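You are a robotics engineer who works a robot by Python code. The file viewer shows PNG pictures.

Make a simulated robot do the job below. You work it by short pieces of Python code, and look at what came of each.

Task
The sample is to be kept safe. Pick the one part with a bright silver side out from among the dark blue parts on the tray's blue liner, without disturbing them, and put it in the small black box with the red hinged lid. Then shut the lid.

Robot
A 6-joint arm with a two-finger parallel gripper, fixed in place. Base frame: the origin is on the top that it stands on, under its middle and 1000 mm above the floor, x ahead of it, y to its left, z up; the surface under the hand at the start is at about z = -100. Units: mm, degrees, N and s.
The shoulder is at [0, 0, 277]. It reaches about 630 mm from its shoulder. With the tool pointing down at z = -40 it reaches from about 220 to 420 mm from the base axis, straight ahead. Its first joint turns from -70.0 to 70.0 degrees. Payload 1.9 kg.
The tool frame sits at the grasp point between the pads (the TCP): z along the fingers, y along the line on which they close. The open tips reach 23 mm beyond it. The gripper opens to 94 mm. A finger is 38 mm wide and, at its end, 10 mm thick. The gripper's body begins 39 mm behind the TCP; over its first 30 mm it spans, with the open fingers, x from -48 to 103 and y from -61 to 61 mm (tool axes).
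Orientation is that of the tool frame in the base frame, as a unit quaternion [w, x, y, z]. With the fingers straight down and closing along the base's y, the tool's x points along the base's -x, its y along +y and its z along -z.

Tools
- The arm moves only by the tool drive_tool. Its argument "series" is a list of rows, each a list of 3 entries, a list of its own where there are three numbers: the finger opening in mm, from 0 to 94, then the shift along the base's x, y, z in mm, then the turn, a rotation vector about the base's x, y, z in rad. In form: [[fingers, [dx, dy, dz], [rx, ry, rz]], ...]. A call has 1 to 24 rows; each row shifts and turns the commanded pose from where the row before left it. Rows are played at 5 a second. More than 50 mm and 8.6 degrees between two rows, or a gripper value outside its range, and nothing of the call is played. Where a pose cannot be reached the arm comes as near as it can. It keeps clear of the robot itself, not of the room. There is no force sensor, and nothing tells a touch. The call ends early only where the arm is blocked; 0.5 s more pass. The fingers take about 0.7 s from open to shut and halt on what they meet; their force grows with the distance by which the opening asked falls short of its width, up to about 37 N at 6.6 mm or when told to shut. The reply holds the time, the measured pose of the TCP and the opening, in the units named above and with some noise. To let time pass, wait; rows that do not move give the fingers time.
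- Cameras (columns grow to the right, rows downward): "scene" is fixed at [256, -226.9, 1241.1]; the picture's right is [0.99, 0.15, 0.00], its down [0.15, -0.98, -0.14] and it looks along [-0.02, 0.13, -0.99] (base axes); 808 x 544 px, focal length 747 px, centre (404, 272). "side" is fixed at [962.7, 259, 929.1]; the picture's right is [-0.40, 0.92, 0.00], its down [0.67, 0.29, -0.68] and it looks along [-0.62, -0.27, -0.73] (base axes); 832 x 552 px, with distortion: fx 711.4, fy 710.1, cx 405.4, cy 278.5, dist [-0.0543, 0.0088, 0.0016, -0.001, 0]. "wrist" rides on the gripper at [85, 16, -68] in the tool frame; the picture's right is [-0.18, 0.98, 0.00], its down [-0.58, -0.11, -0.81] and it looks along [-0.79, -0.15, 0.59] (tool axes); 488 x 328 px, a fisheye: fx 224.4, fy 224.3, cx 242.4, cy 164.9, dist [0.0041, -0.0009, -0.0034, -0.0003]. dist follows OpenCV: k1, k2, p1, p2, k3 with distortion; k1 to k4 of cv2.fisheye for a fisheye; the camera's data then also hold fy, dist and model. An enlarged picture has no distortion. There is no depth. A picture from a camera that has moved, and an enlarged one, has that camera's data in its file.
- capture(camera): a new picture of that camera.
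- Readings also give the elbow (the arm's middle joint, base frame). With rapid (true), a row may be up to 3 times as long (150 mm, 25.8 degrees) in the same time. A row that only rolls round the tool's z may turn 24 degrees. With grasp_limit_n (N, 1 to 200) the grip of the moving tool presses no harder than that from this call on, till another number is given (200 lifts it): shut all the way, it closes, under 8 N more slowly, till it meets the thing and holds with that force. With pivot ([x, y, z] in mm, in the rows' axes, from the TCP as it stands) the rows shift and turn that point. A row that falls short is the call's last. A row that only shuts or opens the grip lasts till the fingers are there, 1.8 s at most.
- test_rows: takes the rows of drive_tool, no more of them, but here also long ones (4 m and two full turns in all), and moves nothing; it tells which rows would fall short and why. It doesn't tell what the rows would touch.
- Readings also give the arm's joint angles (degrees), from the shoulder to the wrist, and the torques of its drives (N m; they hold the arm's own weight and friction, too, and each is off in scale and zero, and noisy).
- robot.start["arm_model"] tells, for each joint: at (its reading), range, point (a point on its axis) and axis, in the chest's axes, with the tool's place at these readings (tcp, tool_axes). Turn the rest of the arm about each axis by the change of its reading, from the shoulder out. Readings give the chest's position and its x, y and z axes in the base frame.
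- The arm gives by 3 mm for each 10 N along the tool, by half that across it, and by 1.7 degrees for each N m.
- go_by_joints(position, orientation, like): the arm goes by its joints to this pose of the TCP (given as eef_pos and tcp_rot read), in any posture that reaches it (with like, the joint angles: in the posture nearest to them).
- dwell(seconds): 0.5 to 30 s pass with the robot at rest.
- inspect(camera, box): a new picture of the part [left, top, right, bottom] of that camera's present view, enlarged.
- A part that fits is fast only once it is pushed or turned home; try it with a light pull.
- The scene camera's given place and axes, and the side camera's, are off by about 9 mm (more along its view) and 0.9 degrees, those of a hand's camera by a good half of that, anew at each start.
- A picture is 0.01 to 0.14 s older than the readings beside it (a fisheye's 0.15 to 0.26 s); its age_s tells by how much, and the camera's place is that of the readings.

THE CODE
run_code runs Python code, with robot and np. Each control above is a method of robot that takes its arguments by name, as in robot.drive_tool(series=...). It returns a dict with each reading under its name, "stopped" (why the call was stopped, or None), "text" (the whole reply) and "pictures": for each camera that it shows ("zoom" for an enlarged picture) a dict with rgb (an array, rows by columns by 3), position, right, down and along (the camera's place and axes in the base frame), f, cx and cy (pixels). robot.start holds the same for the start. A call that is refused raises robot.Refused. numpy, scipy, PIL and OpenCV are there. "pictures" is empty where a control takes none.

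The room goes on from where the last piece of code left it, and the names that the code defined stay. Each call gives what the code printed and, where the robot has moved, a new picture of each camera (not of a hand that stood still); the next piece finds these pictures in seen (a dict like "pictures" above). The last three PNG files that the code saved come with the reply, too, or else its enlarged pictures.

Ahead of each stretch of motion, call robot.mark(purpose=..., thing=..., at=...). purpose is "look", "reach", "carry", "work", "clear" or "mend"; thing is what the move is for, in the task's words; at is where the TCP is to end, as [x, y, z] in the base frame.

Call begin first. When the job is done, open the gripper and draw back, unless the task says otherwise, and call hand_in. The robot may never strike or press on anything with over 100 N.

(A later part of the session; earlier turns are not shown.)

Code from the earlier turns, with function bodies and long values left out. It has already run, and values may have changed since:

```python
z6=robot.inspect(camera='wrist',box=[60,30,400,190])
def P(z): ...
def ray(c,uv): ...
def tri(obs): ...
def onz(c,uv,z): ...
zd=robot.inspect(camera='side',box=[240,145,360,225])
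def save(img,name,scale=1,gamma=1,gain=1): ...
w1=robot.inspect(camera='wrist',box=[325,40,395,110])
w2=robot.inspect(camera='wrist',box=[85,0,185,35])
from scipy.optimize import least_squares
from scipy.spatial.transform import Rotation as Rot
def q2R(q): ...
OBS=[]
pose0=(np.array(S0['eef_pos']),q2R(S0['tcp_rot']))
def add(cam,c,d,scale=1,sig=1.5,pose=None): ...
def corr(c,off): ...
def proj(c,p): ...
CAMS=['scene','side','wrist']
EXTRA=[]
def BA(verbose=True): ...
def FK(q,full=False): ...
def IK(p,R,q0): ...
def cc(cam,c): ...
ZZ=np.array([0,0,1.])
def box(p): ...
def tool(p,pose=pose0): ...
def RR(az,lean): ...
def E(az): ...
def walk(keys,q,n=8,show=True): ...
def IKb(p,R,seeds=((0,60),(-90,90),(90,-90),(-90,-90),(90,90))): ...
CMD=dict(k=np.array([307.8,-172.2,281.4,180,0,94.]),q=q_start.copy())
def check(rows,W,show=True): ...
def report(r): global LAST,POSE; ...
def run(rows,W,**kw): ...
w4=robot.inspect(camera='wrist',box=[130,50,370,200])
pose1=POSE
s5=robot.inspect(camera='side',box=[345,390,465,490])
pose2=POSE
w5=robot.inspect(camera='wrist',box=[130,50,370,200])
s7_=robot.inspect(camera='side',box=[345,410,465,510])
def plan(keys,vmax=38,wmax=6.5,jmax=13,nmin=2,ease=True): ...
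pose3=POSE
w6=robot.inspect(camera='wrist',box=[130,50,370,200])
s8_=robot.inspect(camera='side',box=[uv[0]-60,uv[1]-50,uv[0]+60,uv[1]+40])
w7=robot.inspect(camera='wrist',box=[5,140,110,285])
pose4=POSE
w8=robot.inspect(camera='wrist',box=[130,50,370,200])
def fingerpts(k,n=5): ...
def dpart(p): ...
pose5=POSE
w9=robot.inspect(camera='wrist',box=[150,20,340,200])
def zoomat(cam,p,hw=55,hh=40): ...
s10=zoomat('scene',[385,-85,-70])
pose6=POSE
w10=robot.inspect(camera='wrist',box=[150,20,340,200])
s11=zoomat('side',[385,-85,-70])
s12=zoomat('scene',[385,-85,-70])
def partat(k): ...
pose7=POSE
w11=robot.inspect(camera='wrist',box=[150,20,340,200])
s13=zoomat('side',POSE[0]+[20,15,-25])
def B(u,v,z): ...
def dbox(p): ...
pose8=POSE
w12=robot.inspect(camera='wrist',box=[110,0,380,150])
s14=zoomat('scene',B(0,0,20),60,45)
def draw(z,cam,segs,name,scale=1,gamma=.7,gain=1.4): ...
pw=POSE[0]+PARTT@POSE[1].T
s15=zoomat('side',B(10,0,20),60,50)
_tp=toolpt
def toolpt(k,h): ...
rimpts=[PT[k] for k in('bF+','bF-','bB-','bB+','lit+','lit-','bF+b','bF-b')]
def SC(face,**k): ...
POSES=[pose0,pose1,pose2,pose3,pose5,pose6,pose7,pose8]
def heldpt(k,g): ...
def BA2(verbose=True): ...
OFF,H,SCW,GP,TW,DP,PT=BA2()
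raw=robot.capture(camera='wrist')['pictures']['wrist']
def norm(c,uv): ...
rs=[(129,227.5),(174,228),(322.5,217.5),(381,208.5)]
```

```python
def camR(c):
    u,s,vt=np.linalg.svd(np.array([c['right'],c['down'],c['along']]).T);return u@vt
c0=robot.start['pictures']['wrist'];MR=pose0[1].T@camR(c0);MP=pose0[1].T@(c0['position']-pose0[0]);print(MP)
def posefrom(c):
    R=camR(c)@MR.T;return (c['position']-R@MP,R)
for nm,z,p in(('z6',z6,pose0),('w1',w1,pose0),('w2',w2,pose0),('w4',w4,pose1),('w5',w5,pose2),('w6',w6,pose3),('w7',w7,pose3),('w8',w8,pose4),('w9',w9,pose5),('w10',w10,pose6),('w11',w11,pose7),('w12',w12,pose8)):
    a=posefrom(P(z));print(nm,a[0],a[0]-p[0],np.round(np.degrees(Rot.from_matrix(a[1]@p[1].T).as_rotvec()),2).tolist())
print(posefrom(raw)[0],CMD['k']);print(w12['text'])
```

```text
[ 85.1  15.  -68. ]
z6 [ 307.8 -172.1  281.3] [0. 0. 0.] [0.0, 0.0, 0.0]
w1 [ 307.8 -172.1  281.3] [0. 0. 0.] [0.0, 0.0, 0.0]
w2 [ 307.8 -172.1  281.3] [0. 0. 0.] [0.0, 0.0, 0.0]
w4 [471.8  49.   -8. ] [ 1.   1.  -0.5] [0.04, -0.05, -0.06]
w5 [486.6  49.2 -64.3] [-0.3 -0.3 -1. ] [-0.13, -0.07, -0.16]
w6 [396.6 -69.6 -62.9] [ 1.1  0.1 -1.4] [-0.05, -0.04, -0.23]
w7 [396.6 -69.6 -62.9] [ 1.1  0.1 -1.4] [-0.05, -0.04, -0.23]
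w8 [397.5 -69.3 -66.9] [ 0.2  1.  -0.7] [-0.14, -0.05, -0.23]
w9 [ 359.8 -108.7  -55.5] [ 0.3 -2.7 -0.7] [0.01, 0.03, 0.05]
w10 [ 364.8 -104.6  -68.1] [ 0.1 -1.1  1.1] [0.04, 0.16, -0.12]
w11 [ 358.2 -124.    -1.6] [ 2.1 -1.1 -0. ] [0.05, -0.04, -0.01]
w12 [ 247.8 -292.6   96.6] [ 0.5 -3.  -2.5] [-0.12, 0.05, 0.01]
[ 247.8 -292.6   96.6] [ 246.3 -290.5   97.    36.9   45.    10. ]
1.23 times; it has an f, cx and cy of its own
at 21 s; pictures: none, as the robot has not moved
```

```python
MP=np.array([85.1,15.6,-68.])
wz={id(pose0):z6,id(pose1):w4,id(pose2):w5,id(pose3):w6,id(pose5):w9,id(pose6):w10,id(pose7):w11,id(pose8):w12}
NEWP={}
for p in POSES:
    a=posefrom(P(wz[id(p)]));NEWP[id(p)]=((a[0]+p[0])/2,Rot.from_matrix([a[1],p[1]]).mean().as_matrix())
def atpose(c,p):
    c=dict(c);c['position']=p[0]+p[1]@MP;c['right'],c['down'],c['along']=(p[1]@MR).T;return c
OBS_old=list(OBS);POSES_old=POSES;cache={}
for i,(cam,c,k,uv,sig,pose) in enumerate(OBS):
    if pose is None: continue
    p=NEWP[id(pose)]
    if cam=='wrist': c=cache.setdefault(id(c),atpose(c,p))
    OBS[i]=(cam,c,k,uv,sig,p)
POSES=[NEWP[id(p)] for p in POSES_old]
OFF,H,SCW,GP,TW,DP,PT=BA2()
BC=np.mean([PT[k] for k in('bF+','bF-','bB-','bB+')],0);RIM=BC[2];BC[2]=0
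U=(PT['bF+']+PT['bF-']-PT['bB+']-PT['bB-']);U[2]=0;U/=np.linalg.norm(U);V=np.cross(ZZ,U);AZ=np.degrees(np.arctan2(U[1],U[0]))
PARTT=np.array([heldpt(f'H:{s}{w}{t}',GP) for s in'01' for w in'mp' for t in'01'])
tp=(POSES[-1][0]+DP[-1,:3],Rot.from_rotvec(np.radians(DP[-1,3:])).as_matrix()@POSES[-1][1])
print(BC,RIM,AZ,'tcp',box(tp[0]),'cmd',box(CMD['k'][:3]));print(np.array([box(p) for p in tp[0]+PARTT@tp[1].T]))
```

```text
wrist bB+ [-1.7 -2.2]
wrist lit+ [-2.1 -0. ]
scene H:0m1 [ 0.1 -2.8]
scene H:0p1 [-1.3 -3.1]
wrist H:1m0 [ 3.6 -0.4]
side H:1m0 [2.5 6.4]
cost 74.21746571479885 {'scene': [-3.15, 6.14, 3.94, 0.8, -0.57, 0.72], 'side': [5.43, -1.76, 3.51, -0.17, 0.16, 0.45], 'wrist': [-4.39, 3.63, -0.48, -0.15, -0.72, 0.07]}
[ 20.4  62.  -37.6] [ 26.6  21.7  39.5 -48.9] [ 8.   4.6 46.2 -0.1 73.9 23.1 33.8] 18.005698690433796
[[0.79, 0.15, 0.76, 0.06, -0.03, 0.0], [0.01, 0.01, -0.26, 0.0, -0.05, -0.05], [-0.81, -0.63, 0.47, 0.02, -0.04, -0.05], [1.0, -0.45, 0.41, -0.08, -0.04, 0.13], [-0.67, 0.13, -0.11, -0.05, -0.08, -0.09], [0.6, 0.4, -0.35, 0.02, 0.03, 0.2], [-0.17, 0.05, 0.01, 0.11, 0.15, 0.1], [-0.4, 0.37, -0.2, 0.7, -0.12, -0.17]]
bB+ [ 182.7 -277.1   -0.2]
bB- [ 242.2 -356.1   -0.5]
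bF+ [ 229.9 -241.7   -0.4]
bF+b [ 229.6 -241.7  -99.4]
bF- [ 289.4 -320.4   -0.4]
bF-b [ 289.2 -320.5  -99.3]
lib+ [ 180.8 -278.6    1.3]
lib- [ 239.3 -357.8    0.4]
liner [465.8  93.6 -98.6]
lit+ [ 168.1 -287.3   57.6]
lit- [ 227.5 -367.1   56.7]
lot+ [ 158.1 -294.8   54.4]
lot- [ 217.4 -374.    55. ]
qFL [420.6 -40.5 -65.3]
qFLb [420.6 -40.5 -99.4]
qFR [435.5 -58.3 -65.3]
qFRb [435.5 -58.2 -99.9]
qNL [364.2 -88.1 -65.4]
qNR [ 379.3 -105.9  -65.4]
[ 236.  -298.8    0. ] -0.35753868369142855 36.990739958080646 tcp [13.7  0.1 97.7] cmd [13.2  0.5 97. ]
[[ 16.3  11.8  88.9]
 [-17.5  12.1  87.9]
 [ 16.1 -11.3  88.6]
 [-17.7 -11.   87.6]
 [ 18.6  12.8  15. ]
 [-15.2  13.   14. ]
 [ 18.4 -10.3  14.7]
 [-15.4 -10.1  13.7]]
at 21 s; pictures: none, as the robot has not moved
```

```python
rows,W=plan([(*B(10.5,0,45),AZ,45,10),(*B(8.2,0,11.5),AZ,45,10)],vmax=17)
check(rows,W,False)
r=run(rows,W)
pose9=POSE
w13=robot.inspect(camera='wrist',box=[120,20,370,190])
s16=zoomat('scene',B(0,0,20),60,45)
pw=POSE[0]+PARTT@POSE[1].T;rimpts=[PT[k] for k in('bF+','bF-','bB-','bB+','lit+','lit-')]
draw(w13,'wrist',[(rimpts,(0,255,0))],'a.png',2,.6,1.8)
draw(s16,'scene',[(rimpts,(0,255,0)),(pw,(255,255,0))],'b.png',1.4,.6,1.6)
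print(box(POSE[0]),box(posefrom(P(w13))[0]))
```

```text
7 rows: every row is in reach
t 23.0 stopped None pos [ 243.9 -294.5   12.7] err [ 1.3 -0.6  1.2] rot err [0.31, 0.07, -0.28] open 23.6 
q [33.5, 85.3, 0.0, 55.8, -68.6, 78.4, 117.4] tau [-0.36, -7.18, 0.14, -1.45, -0.58, 0.35, -0.06]
[ 8.9 -1.3 12.7] [ 9.9 -0.5 12.7]
at 23 s; pictures: scene, wrist, side, a.png, b.png
```

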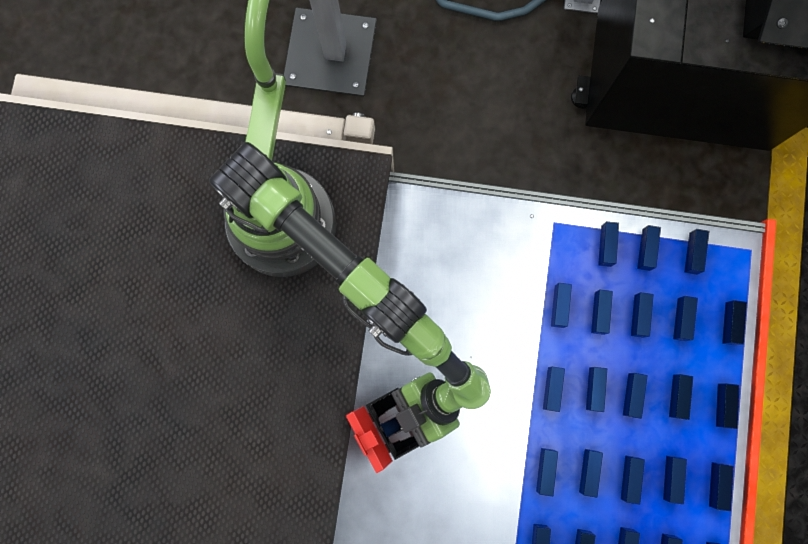

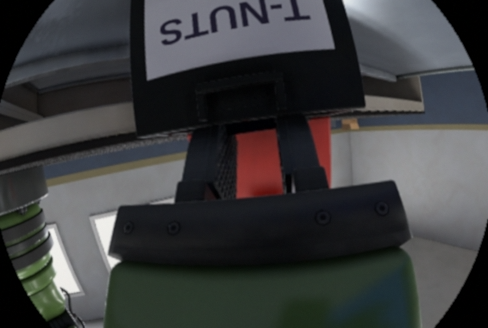

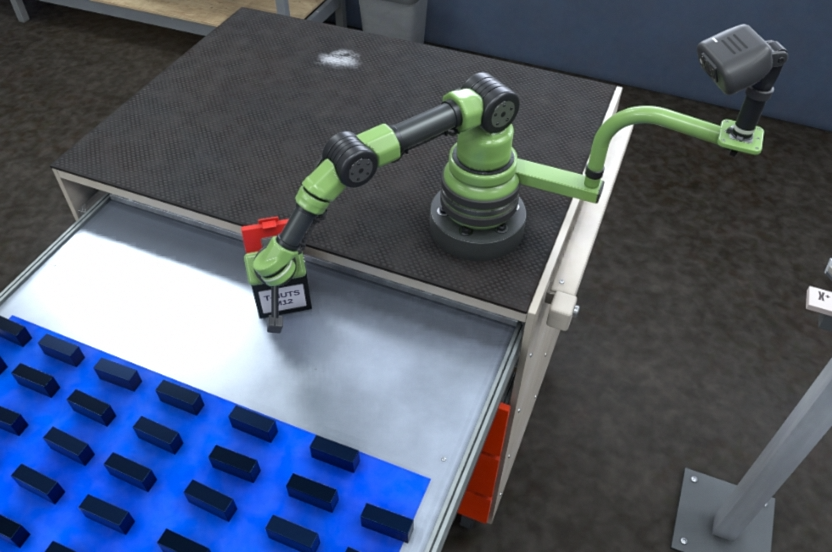

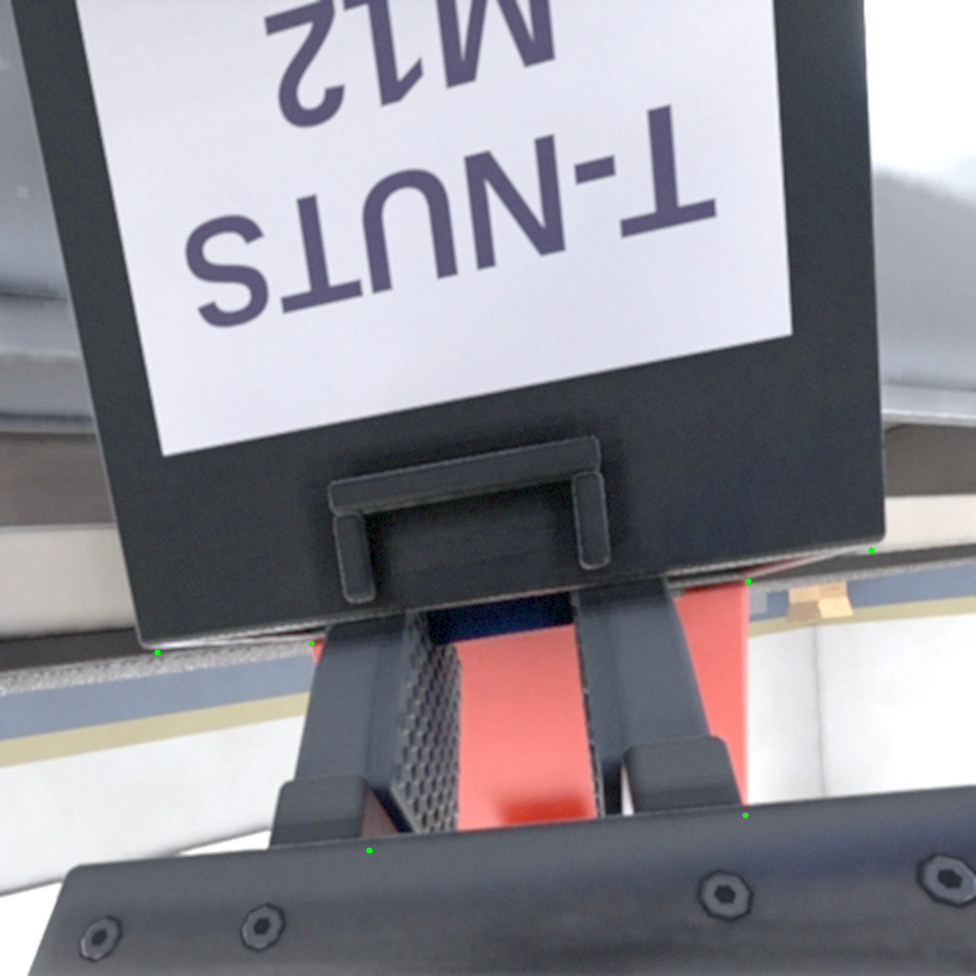

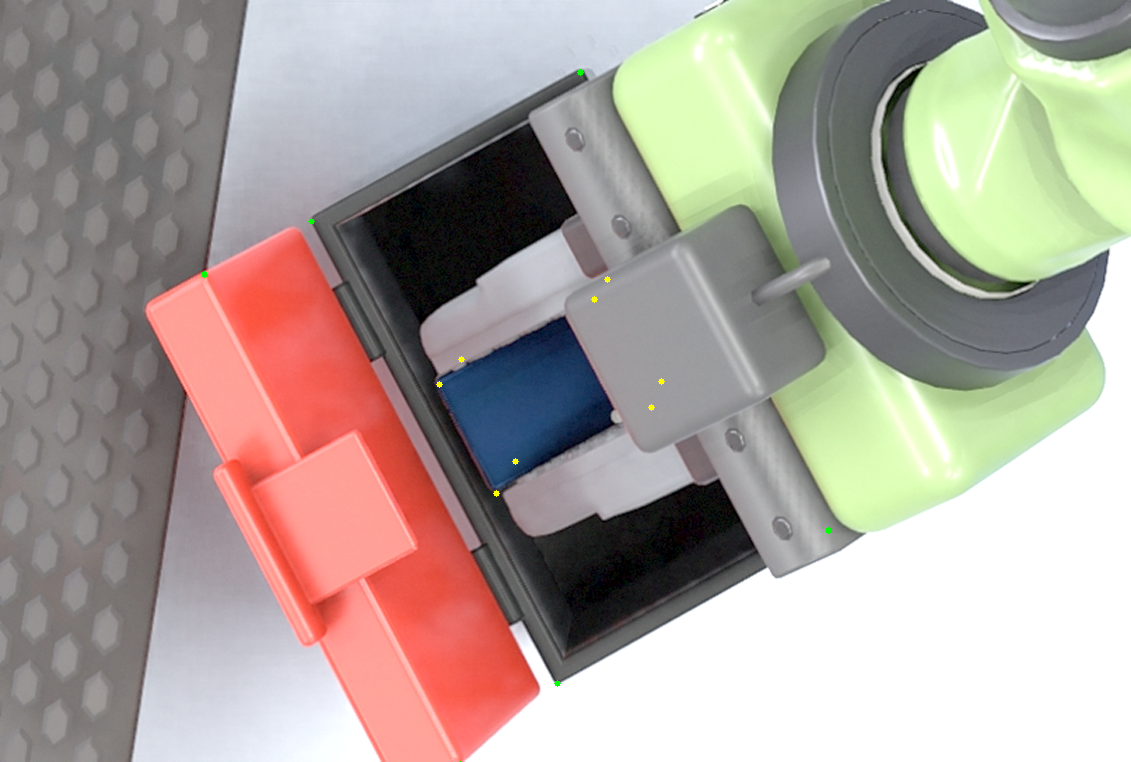

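```python
robot.mark(purpose='clear',thing='the part with a bright silver side, in the box',at=[float(x) for x in np.round(B(8.2,0,11.5),1)])
W=np.array([CMD['k']]);W[-1,5]=36
r=run([[36,[0,0,0],[0,0,0]]],W)
s17=zoomat('scene',B(0,0,20),60,45)
draw(s17,'scene',[(rimpts,(0,255,0))],'b.png',1.4,.55,2.2)
```

```text
t 23.5 stopped None pos [ 243.9 -294.7   12.5] err [ 1.3 -0.8  1. ] rot err [0.31, 0.07, -0.28] open 35.4 
q [33.5, 85.3, 0.0, 55.8, -68.6, 78.4, 117.4] tau [-0.34, -6.92, 0.11, -1.53, -0.45, 0.3, -0.03]
at 24 s; pictures: scene, wrist, side, b.png
```

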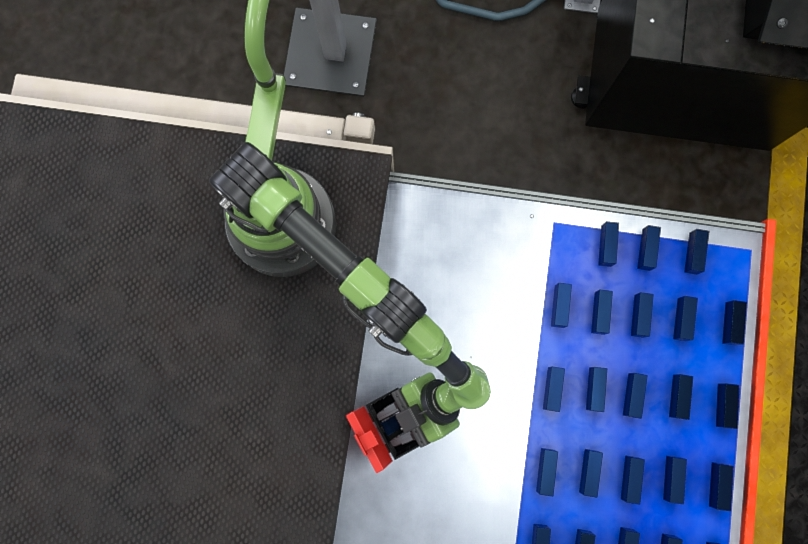

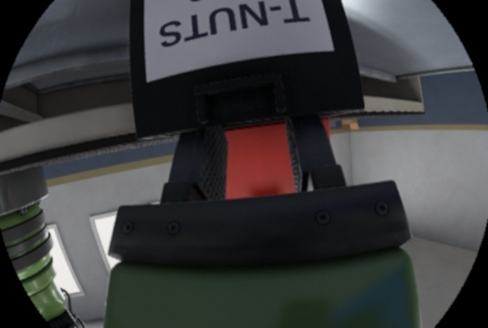

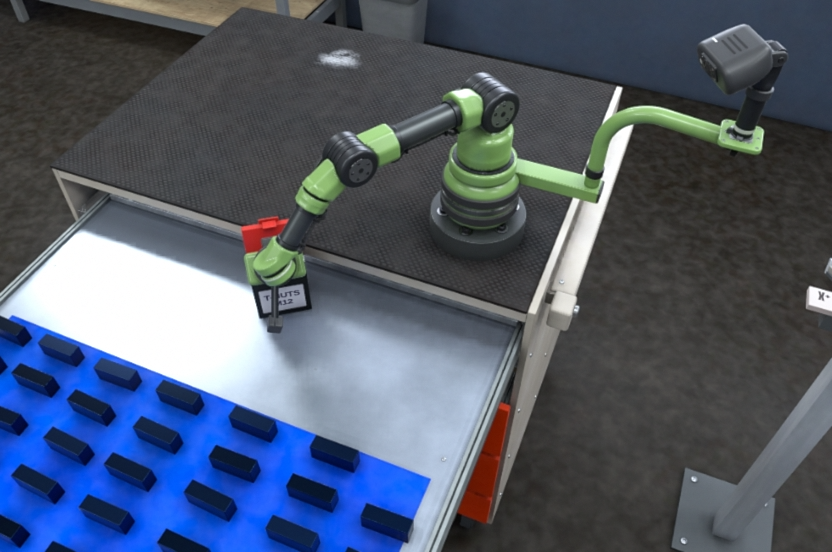

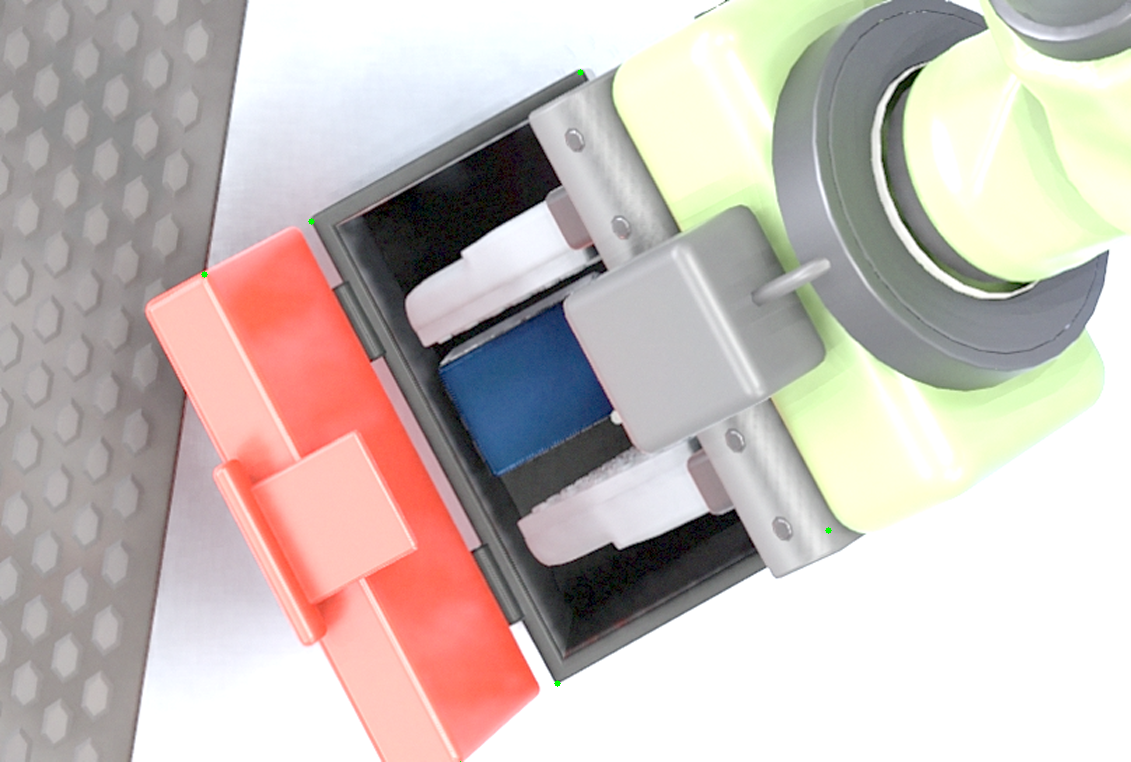

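```python
HG=np.array([-31.3,-0.6])
def lidpt(th,a,b):
    t=np.radians(th);return HG+a*np.array([np.cos(t),np.sin(t)])+b*np.array([-np.sin(t),np.cos(t)])
def lidpts(th):
    L=[(a,b) for a in np.linspace(2,61,20) for b in(.6,13.3)]+[(a,13.3) for a in(64,67,70)]+[(70,9)]+[(63,b) for b in np.linspace(-13,9,8)]
    return np.array([lidpt(th,*x) for x in L])
def clear2d(k,pts):
    p=np.array([B(u,0,z) for u,z in pts]);t=(p-k[:3])@RR(*k[3:5]);best=1e9
    for x0,x1,z0,z1 in((-19,19,-39,23),(-29,29,-95,-39),(-48,-28,-86,-39),(76,114,-96,-55)):
        d=np.hypot(np.maximum(np.maximum(x0-t[:,0],t[:,0]-x1),0),np.maximum(np.maximum(z0-t[:,2],t[:,2]-z1),0));best=min(best,d.min())
    return round(float(best),1)
rows,W=plan([(*B(12,0,40),AZ,41,36),(*B(5,0,86),AZ,27,20),(*B(-35,0,106),AZ,13,4),(*B(-80,0,100),AZ,5,0),(*B(-88,0,73),AZ,5,0)],vmax=26,wmax=6)
check(rows,W)
print([clear2d(k,lidpts(105)) for k in W]);print([clear2d(k,[(26,0),(29.5,0),(34,0),(-26,0)]) for k in W])
```

```text
[ 243.9 -292.9   19.9   37.    44.1   36. ] [ 33.5  83.3  58.1 -67.9  77.1 118. ] dq 2 e 0.0
[ 245.6 -291.6   38.1   37.    41.3   36. ] [ 34.   78.1  63.1 -65.2  74.5 117.7] dq 5 e 0.0
[ 244.6 -292.4   61.2   37.    35.9   31.9] [ 35.9  71.   69.7 -60.   69.1 116. ] dq 7 e 0.0
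[ 242.  -294.3   78.4   37.    30.3   24.2] [ 38.2  65.5  74.2 -54.   64.2 112.8] dq 6 e 0.0
[ 237.5 -297.8   90.7   37.    24.6   17.2] [ 41.1  61.4  77.5 -47.6  59.7 108.2] dq 6 e 0.0
[ 225.7 -306.6  100.7   37.    19.    10. ] [ 45.5  57.9  80.4 -40.7  55.3 101.5] dq 7 e 0.0
[ 209.1 -319.1  106.    37.    13.3    4.2] [ 51.   55.8  81.9 -32.8  51.8  92.4] dq 9 e 0.0
[ 189.8 -333.7  104.6   37.     8.2    1.4] [ 56.8  55.7  81.6 -25.1  49.8  82. ] dq 10 e 0.0
[ 171.1 -347.8   98.8   37.     5.     0. ] [ 61.7  57.   80.  -20.3  49.4  73.8] dq 8 e 0.0
[ 166.3 -351.4   81.6   37.     5.     0. ] [ 62.6  60.   79.1 -19.9  46.9  74. ] dq 3 e 0.0
[ 165.8 -351.8   73.    37.     5.     0. ] [ 62.7  61.4  78.7 -19.7  45.7  74.5] dq 1 e 0.0
11 rows: every row is in reach
[16.1, 22.8, 19.5, 15.2, 17.3, 19.3, 18.5, 16.5, 10.9, 7.5, 7.5]
[6.5, 16.7, 34.2, 50.9, 64.0, 76.5, 79.4, 80.8, 83.6, 72.2, 66.2]
at 24 s; pictures: scene, wrist, side
```

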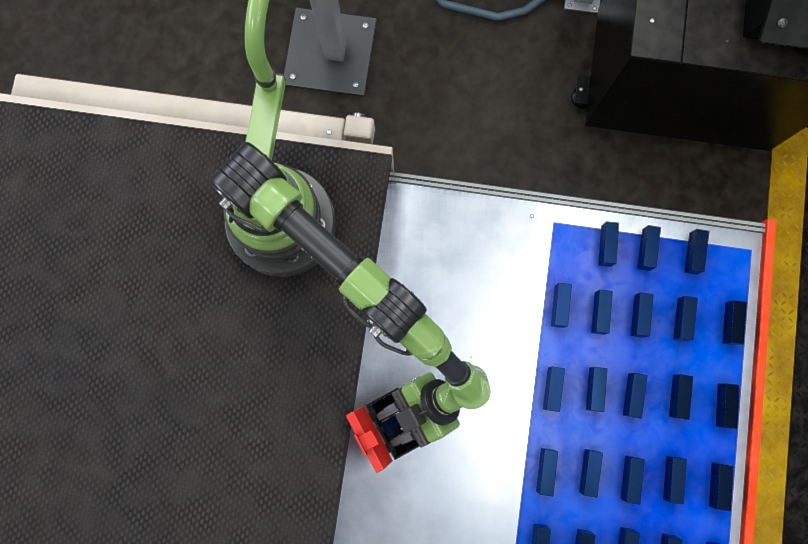

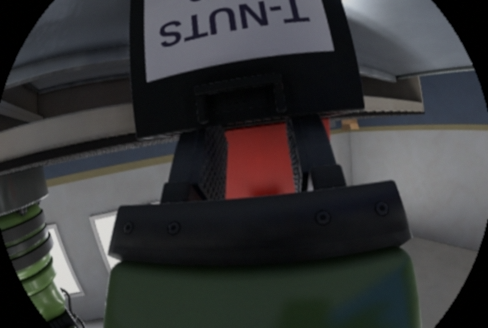

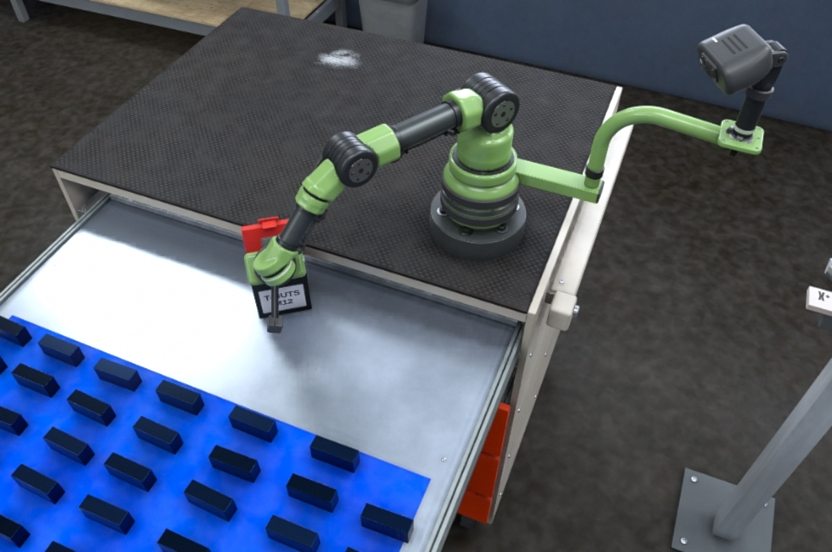

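```python
robot.mark(purpose='reach',thing='the red hinged lid',at=[float(x) for x in np.round(B(-88,0,73),1)])
r=run(rows,W)
s18=zoomat('side',B(-20,0,10),75,70);s19=zoomat('scene',B(-20,0,20),70,50)
rimpts=[PT[k] for k in('bF+','bF-','bB-','bB+','lit+','lit-','bF+b','bF-b')]
draw(s18,'side',[(rimpts,(0,255,0))],'a.png',1.3,.7,1.6);draw(s19,'scene',[(rimpts,(0,255,0))],'b.png',1.3,.7,1.4)
```

```text
t 26.3 stopped None pos [ 165.1 -353.    72.9] err [-0.7 -1.2 -0.1] rot err [-0.04, 0.07, 0.13] open 0.0 
q [62.6, 61.5, 0.0, 78.6, -19.7, 45.7, 74.4] tau [-0.28, -6.58, -0.01, -1.97, -0.11, -0.22, 0.01]
at 26 s; pictures: scene, wrist, side, a.png, b.png
```

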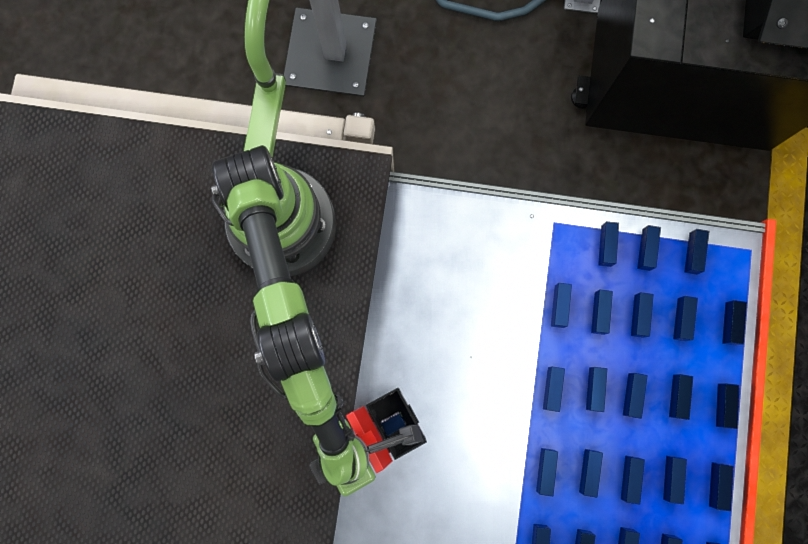

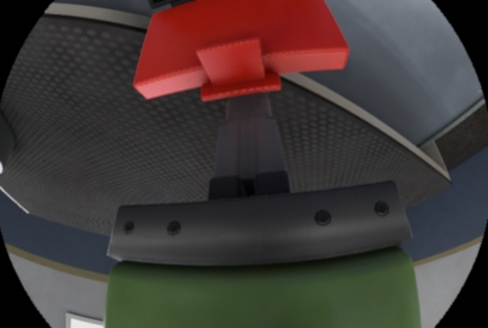

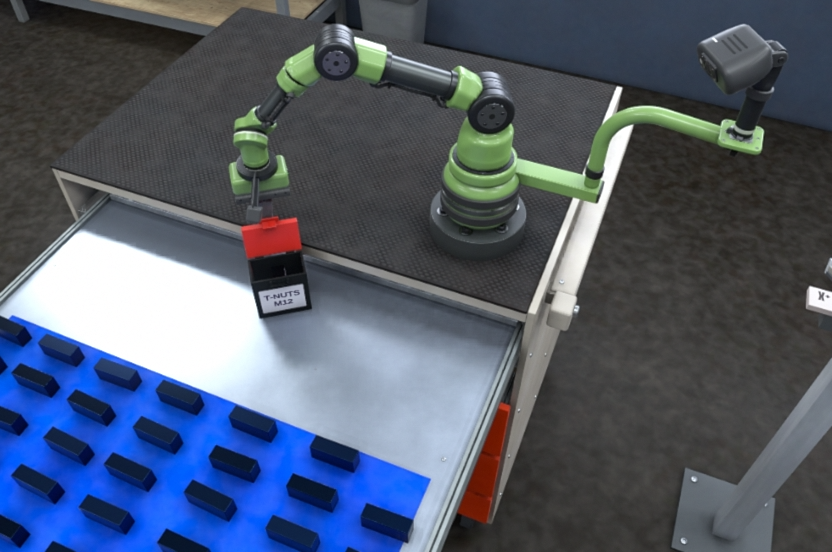

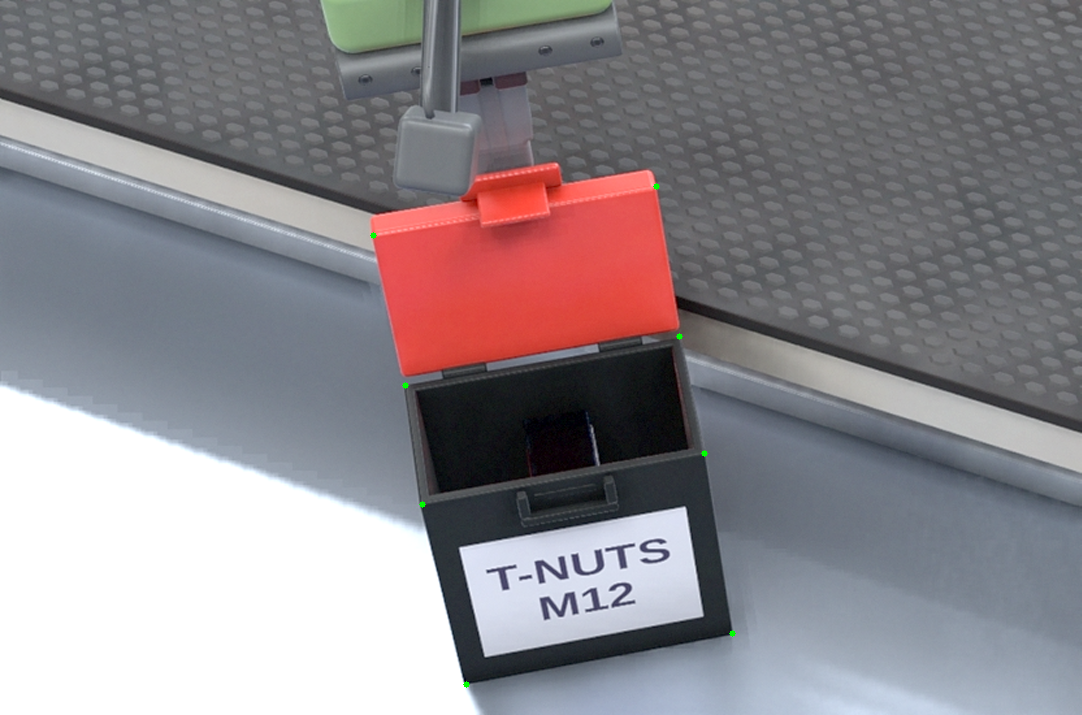

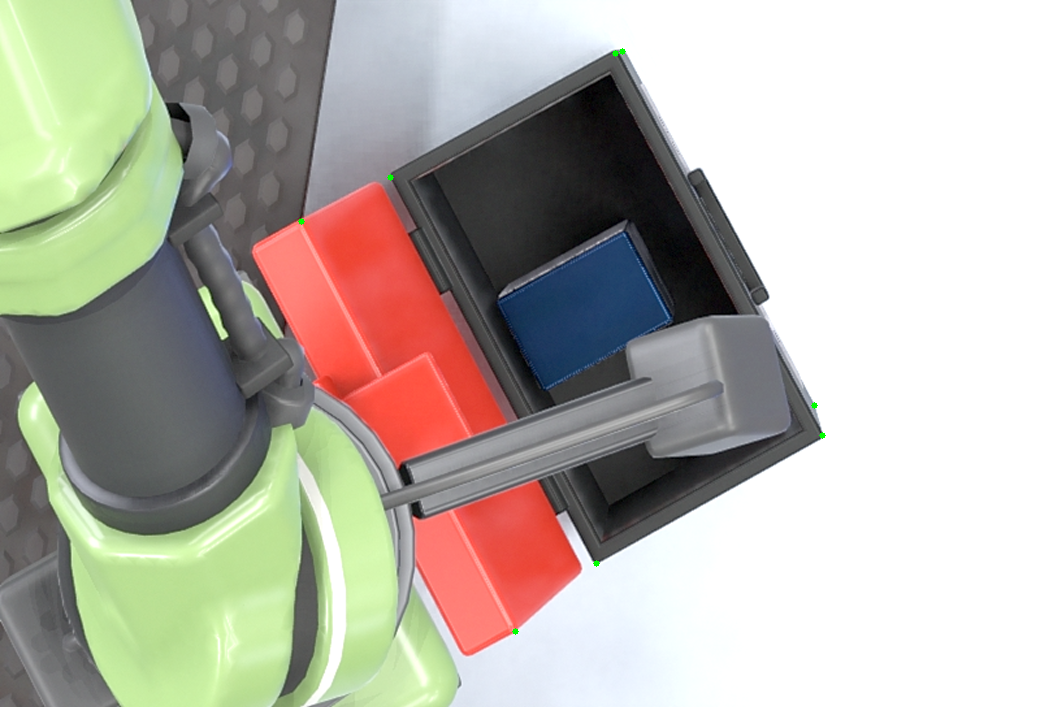

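```python
def lidkey(th,a=53,b=13.3):
    c=lidpt(th,a,b);return (*B(c[0]-15.9,0,c[1]+24.5),AZ,5,0)
rows,W=plan([lidkey(90,51),lidkey(75),lidkey(55)],vmax=11)
print(np.array([box(k[:3]) for k in W]))
robot.mark(purpose='work',thing='the red hinged lid',at=[float(x) for x in np.round(lidkey(0)[:3],1)])
r=run(rows,W)
s20=zoomat('side',B(-10,0,0),75,70);s21=zoomat('scene',B(-10,0,20),70,50)
draw(s20,'side',[(rimpts,(0,255,0))],'a.png',1.3,.7,1.6);draw(s21,'scene',[(rimpts,(0,255,0))],'b.png',1.3,.7,1.4)
```

```text
[[-84.5  -0.   73. ]
 [-77.1  -0.   73.4]
 [-67.2  -0.   74.2]
 [-57.5   0.   75.5]
 [-48.   -0.   78.4]
 [-38.1   0.   78. ]
 [-30.9   0.   76.2]
 [-27.7  -0.   74.9]]
t 28.3 stopped None pos [ 214.3 -315.8   74.6] err [ 0.4 -0.3 -0.3] rot err [-0.04, 0.07, 0.13] open 0.0 
q [53.6, 60.4, 0.0, 80.9, -19.9, 45.3, 83.8] tau [-0.44, -6.53, 0.21, -1.82, 0.13, -0.18, -0.01]
at 28 s; pictures: scene, wrist, side, a.png, b.png
```

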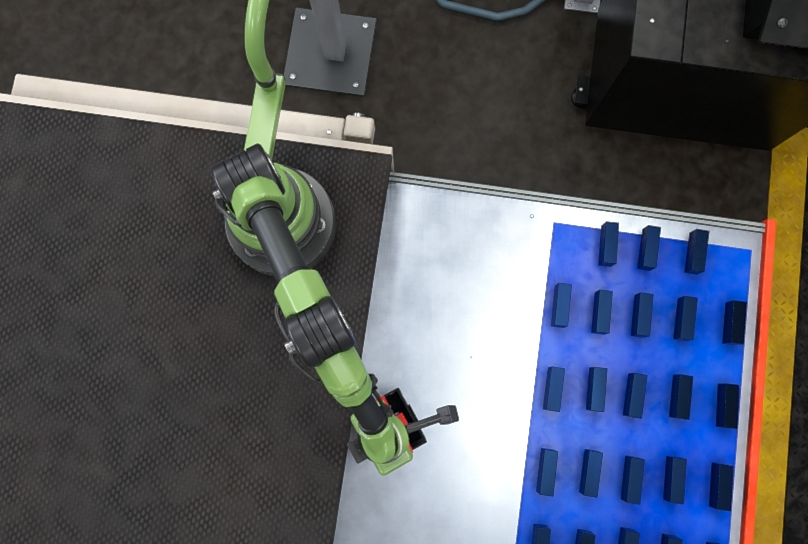

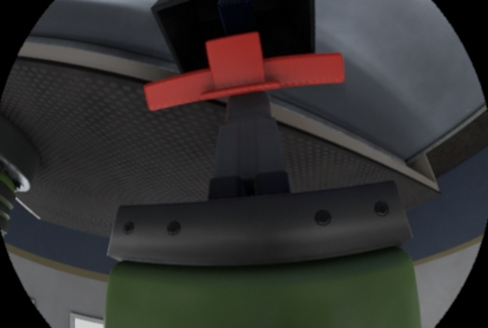

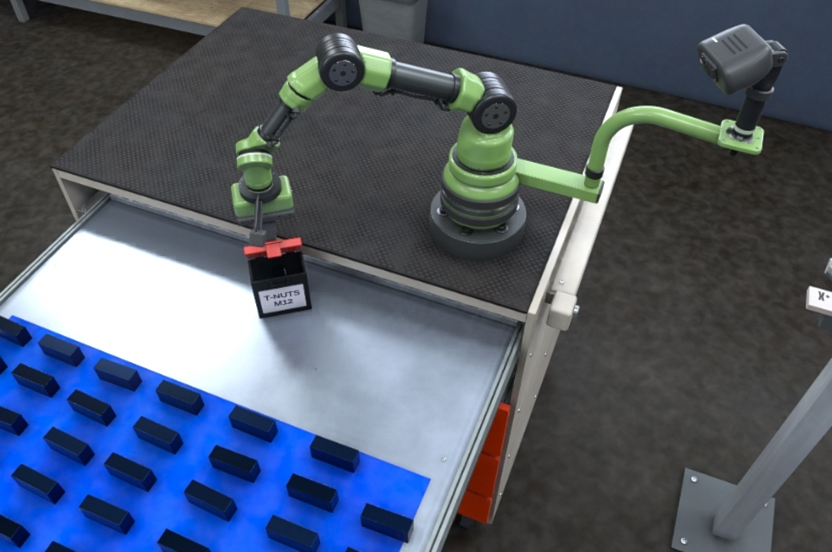

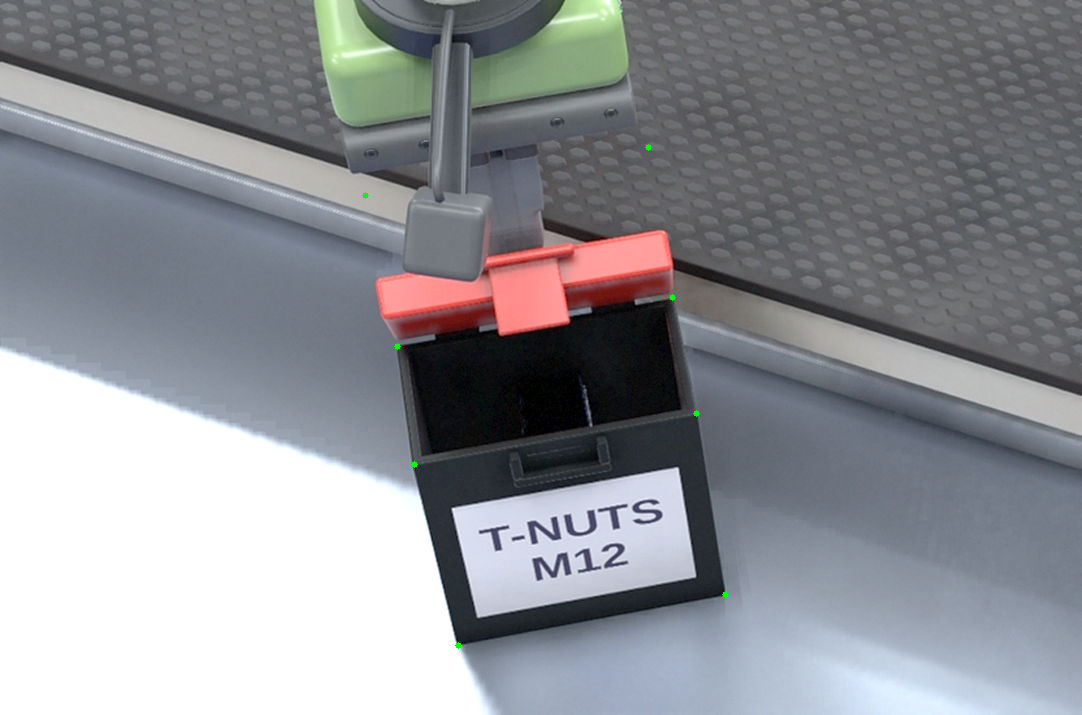

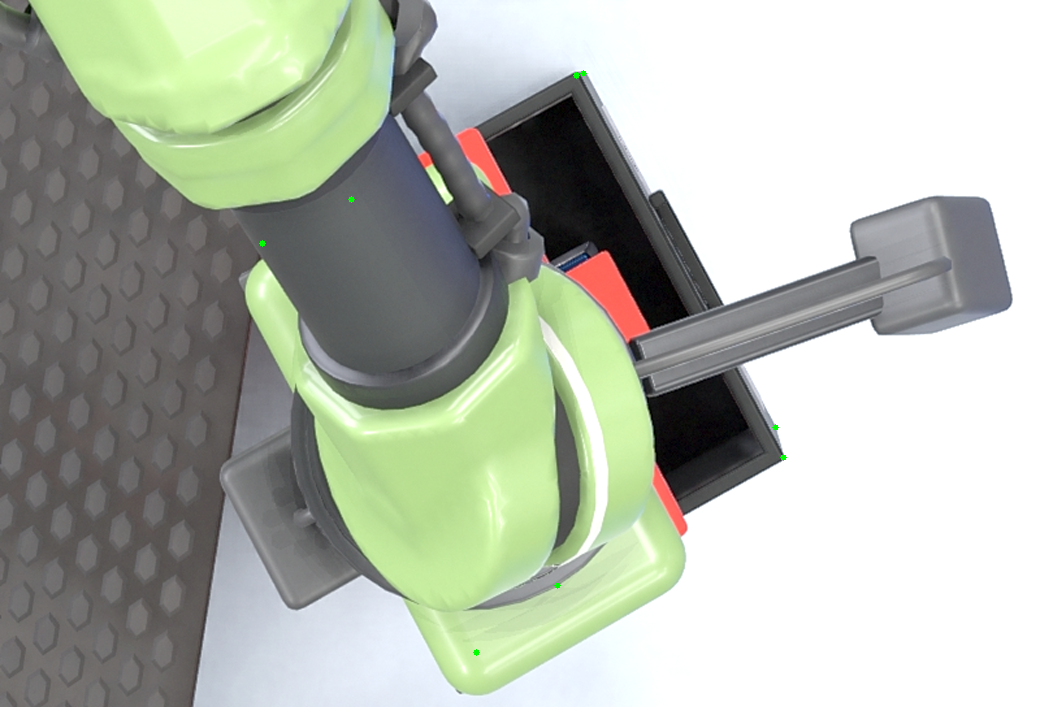

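```python
rows,W=plan([lidkey(40),lidkey(25),lidkey(12),lidkey(0,53,11.3)],vmax=9)
print(np.array([box(k[:3]) for k in W]))
r=run(rows,W)
print(box(POSE[0]))
s22=zoomat('side',B(10,0,-10),60,55);w14=robot.inspect(camera='wrist',box=[130,0,360,130])
draw(s22,'side',[(rimpts,(0,255,0))],'a.png',1.3,.7,1.6);draw(w14,'wrist',[(rimpts[:4],(0,255,0))],'b.png',2,.7,1.4)
```

```text
[[-24.9  -0.   73.8]
 [-19.    0.   70.7]
 [-11.9   0.   65.6]
 [ -5.7  -0.   59.4]
 [ -0.5   0.   52.4]
 [  3.3  -0.   44.5]
 [  5.2   0.   38.2]
 [  5.8   0.   35.2]]
t 30.1 stopped None pos [ 241.5 -296.2   39. ] err [ 0.8 -0.8  3.8] rot err [0.11, -0.01, 0.13] open 0.0 
q [48.7, 66.7, 0.0, 78.1, -19.2, 41.7, 90.3] tau [-0.93, -4.34, 0.04, -1.78, 0.3, -0.82, 0.0]
[ 5.9 -1.2 39. ]
at 30 s; pictures: scene, wrist, side, a.png, b.png
```

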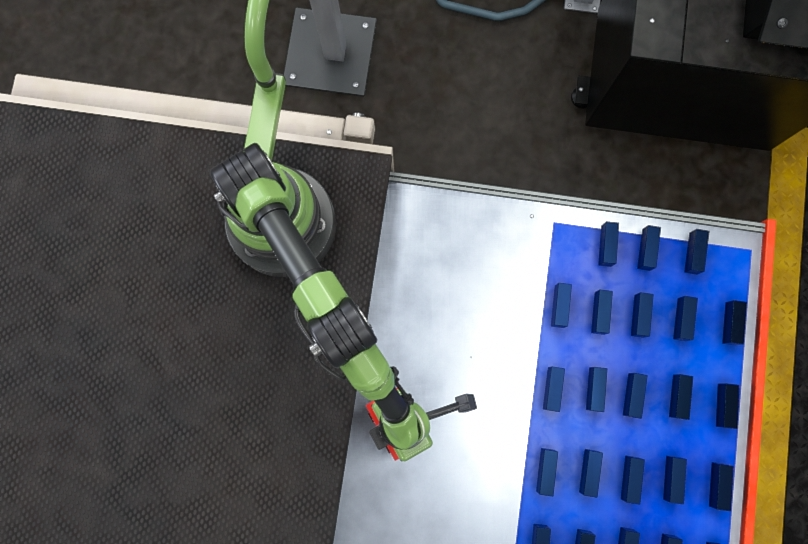

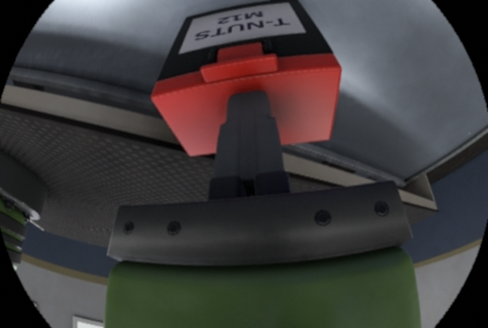

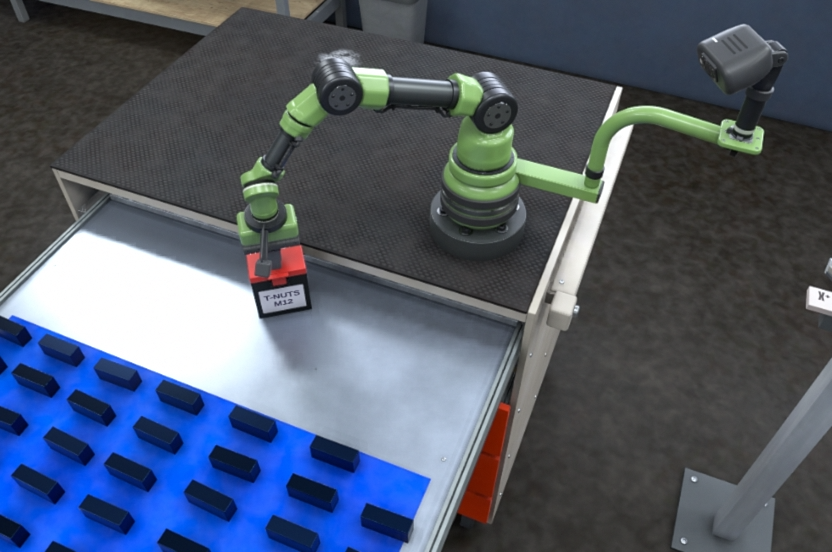

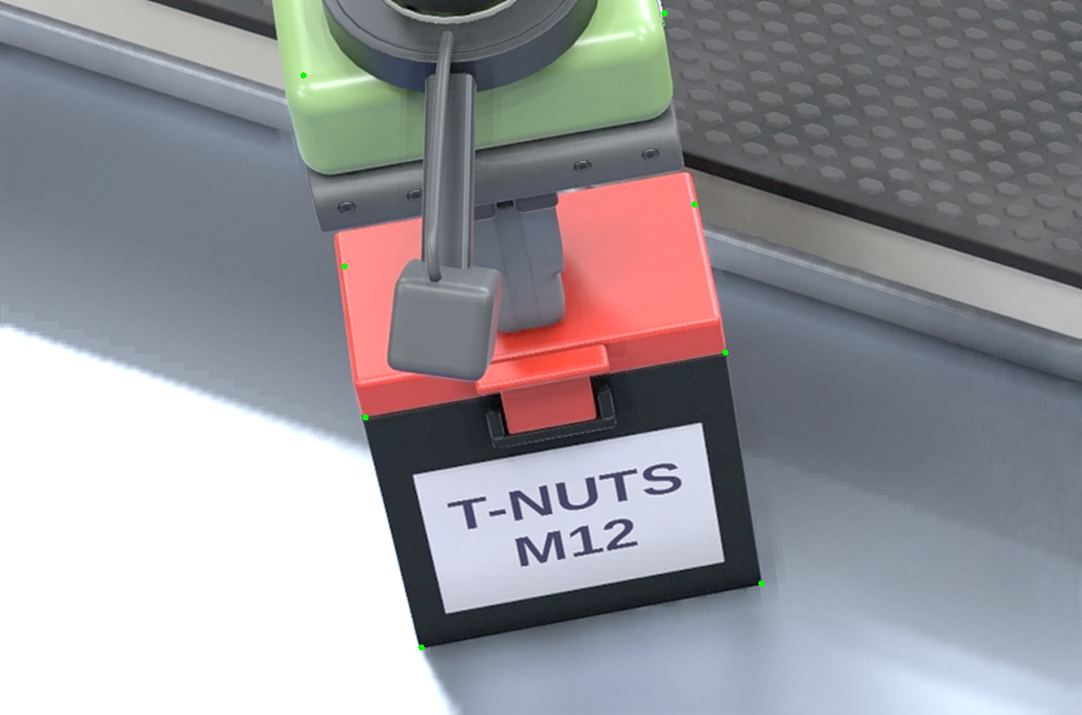

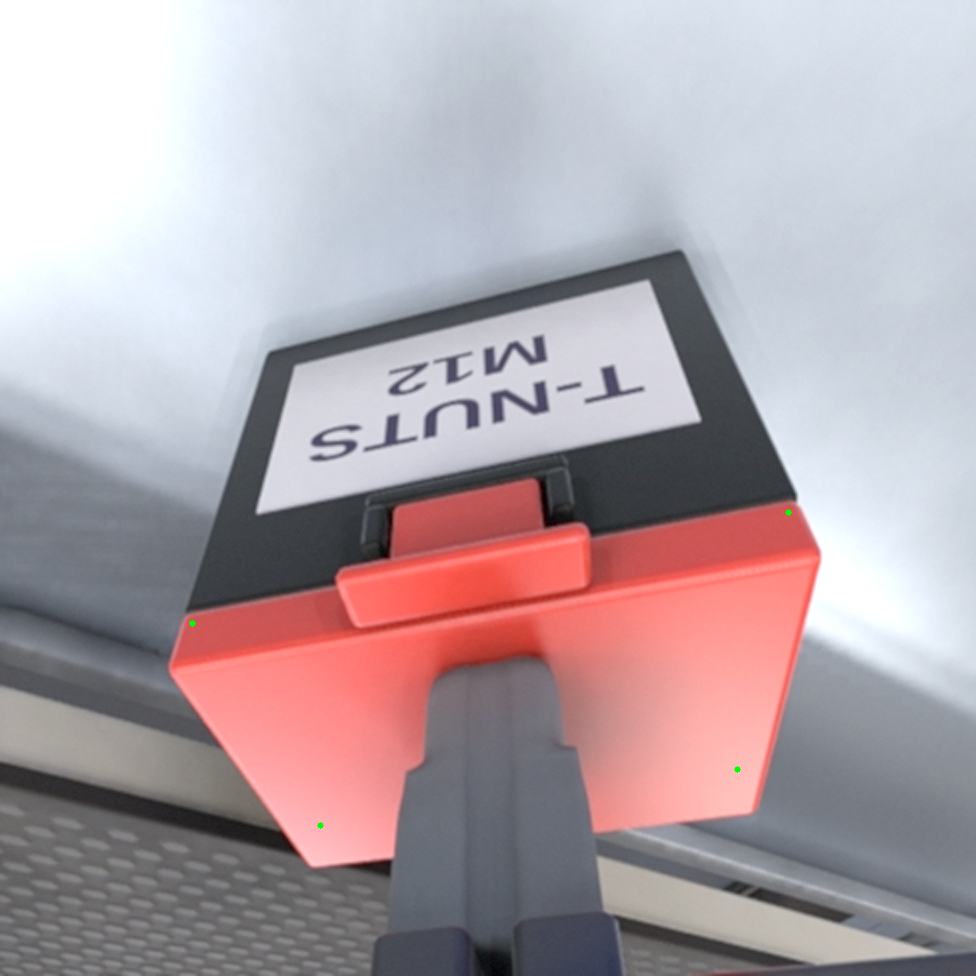

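```python
s23=zoomat('side',B(30,12,0),36,24);w15=robot.inspect(camera='wrist',box=[290,25,360,95]);w16=robot.inspect(camera='wrist',box=[135,50,205,120])
save(P(s23)['rgb'],'a.png',1.3,.6,1.5);save(np.hstack([P(w16)['rgb'],P(w15)['rgb']]),'b.png',1.3,.6,1.4)
```

```text
at 30 s; pictures: a.png, b.png
```

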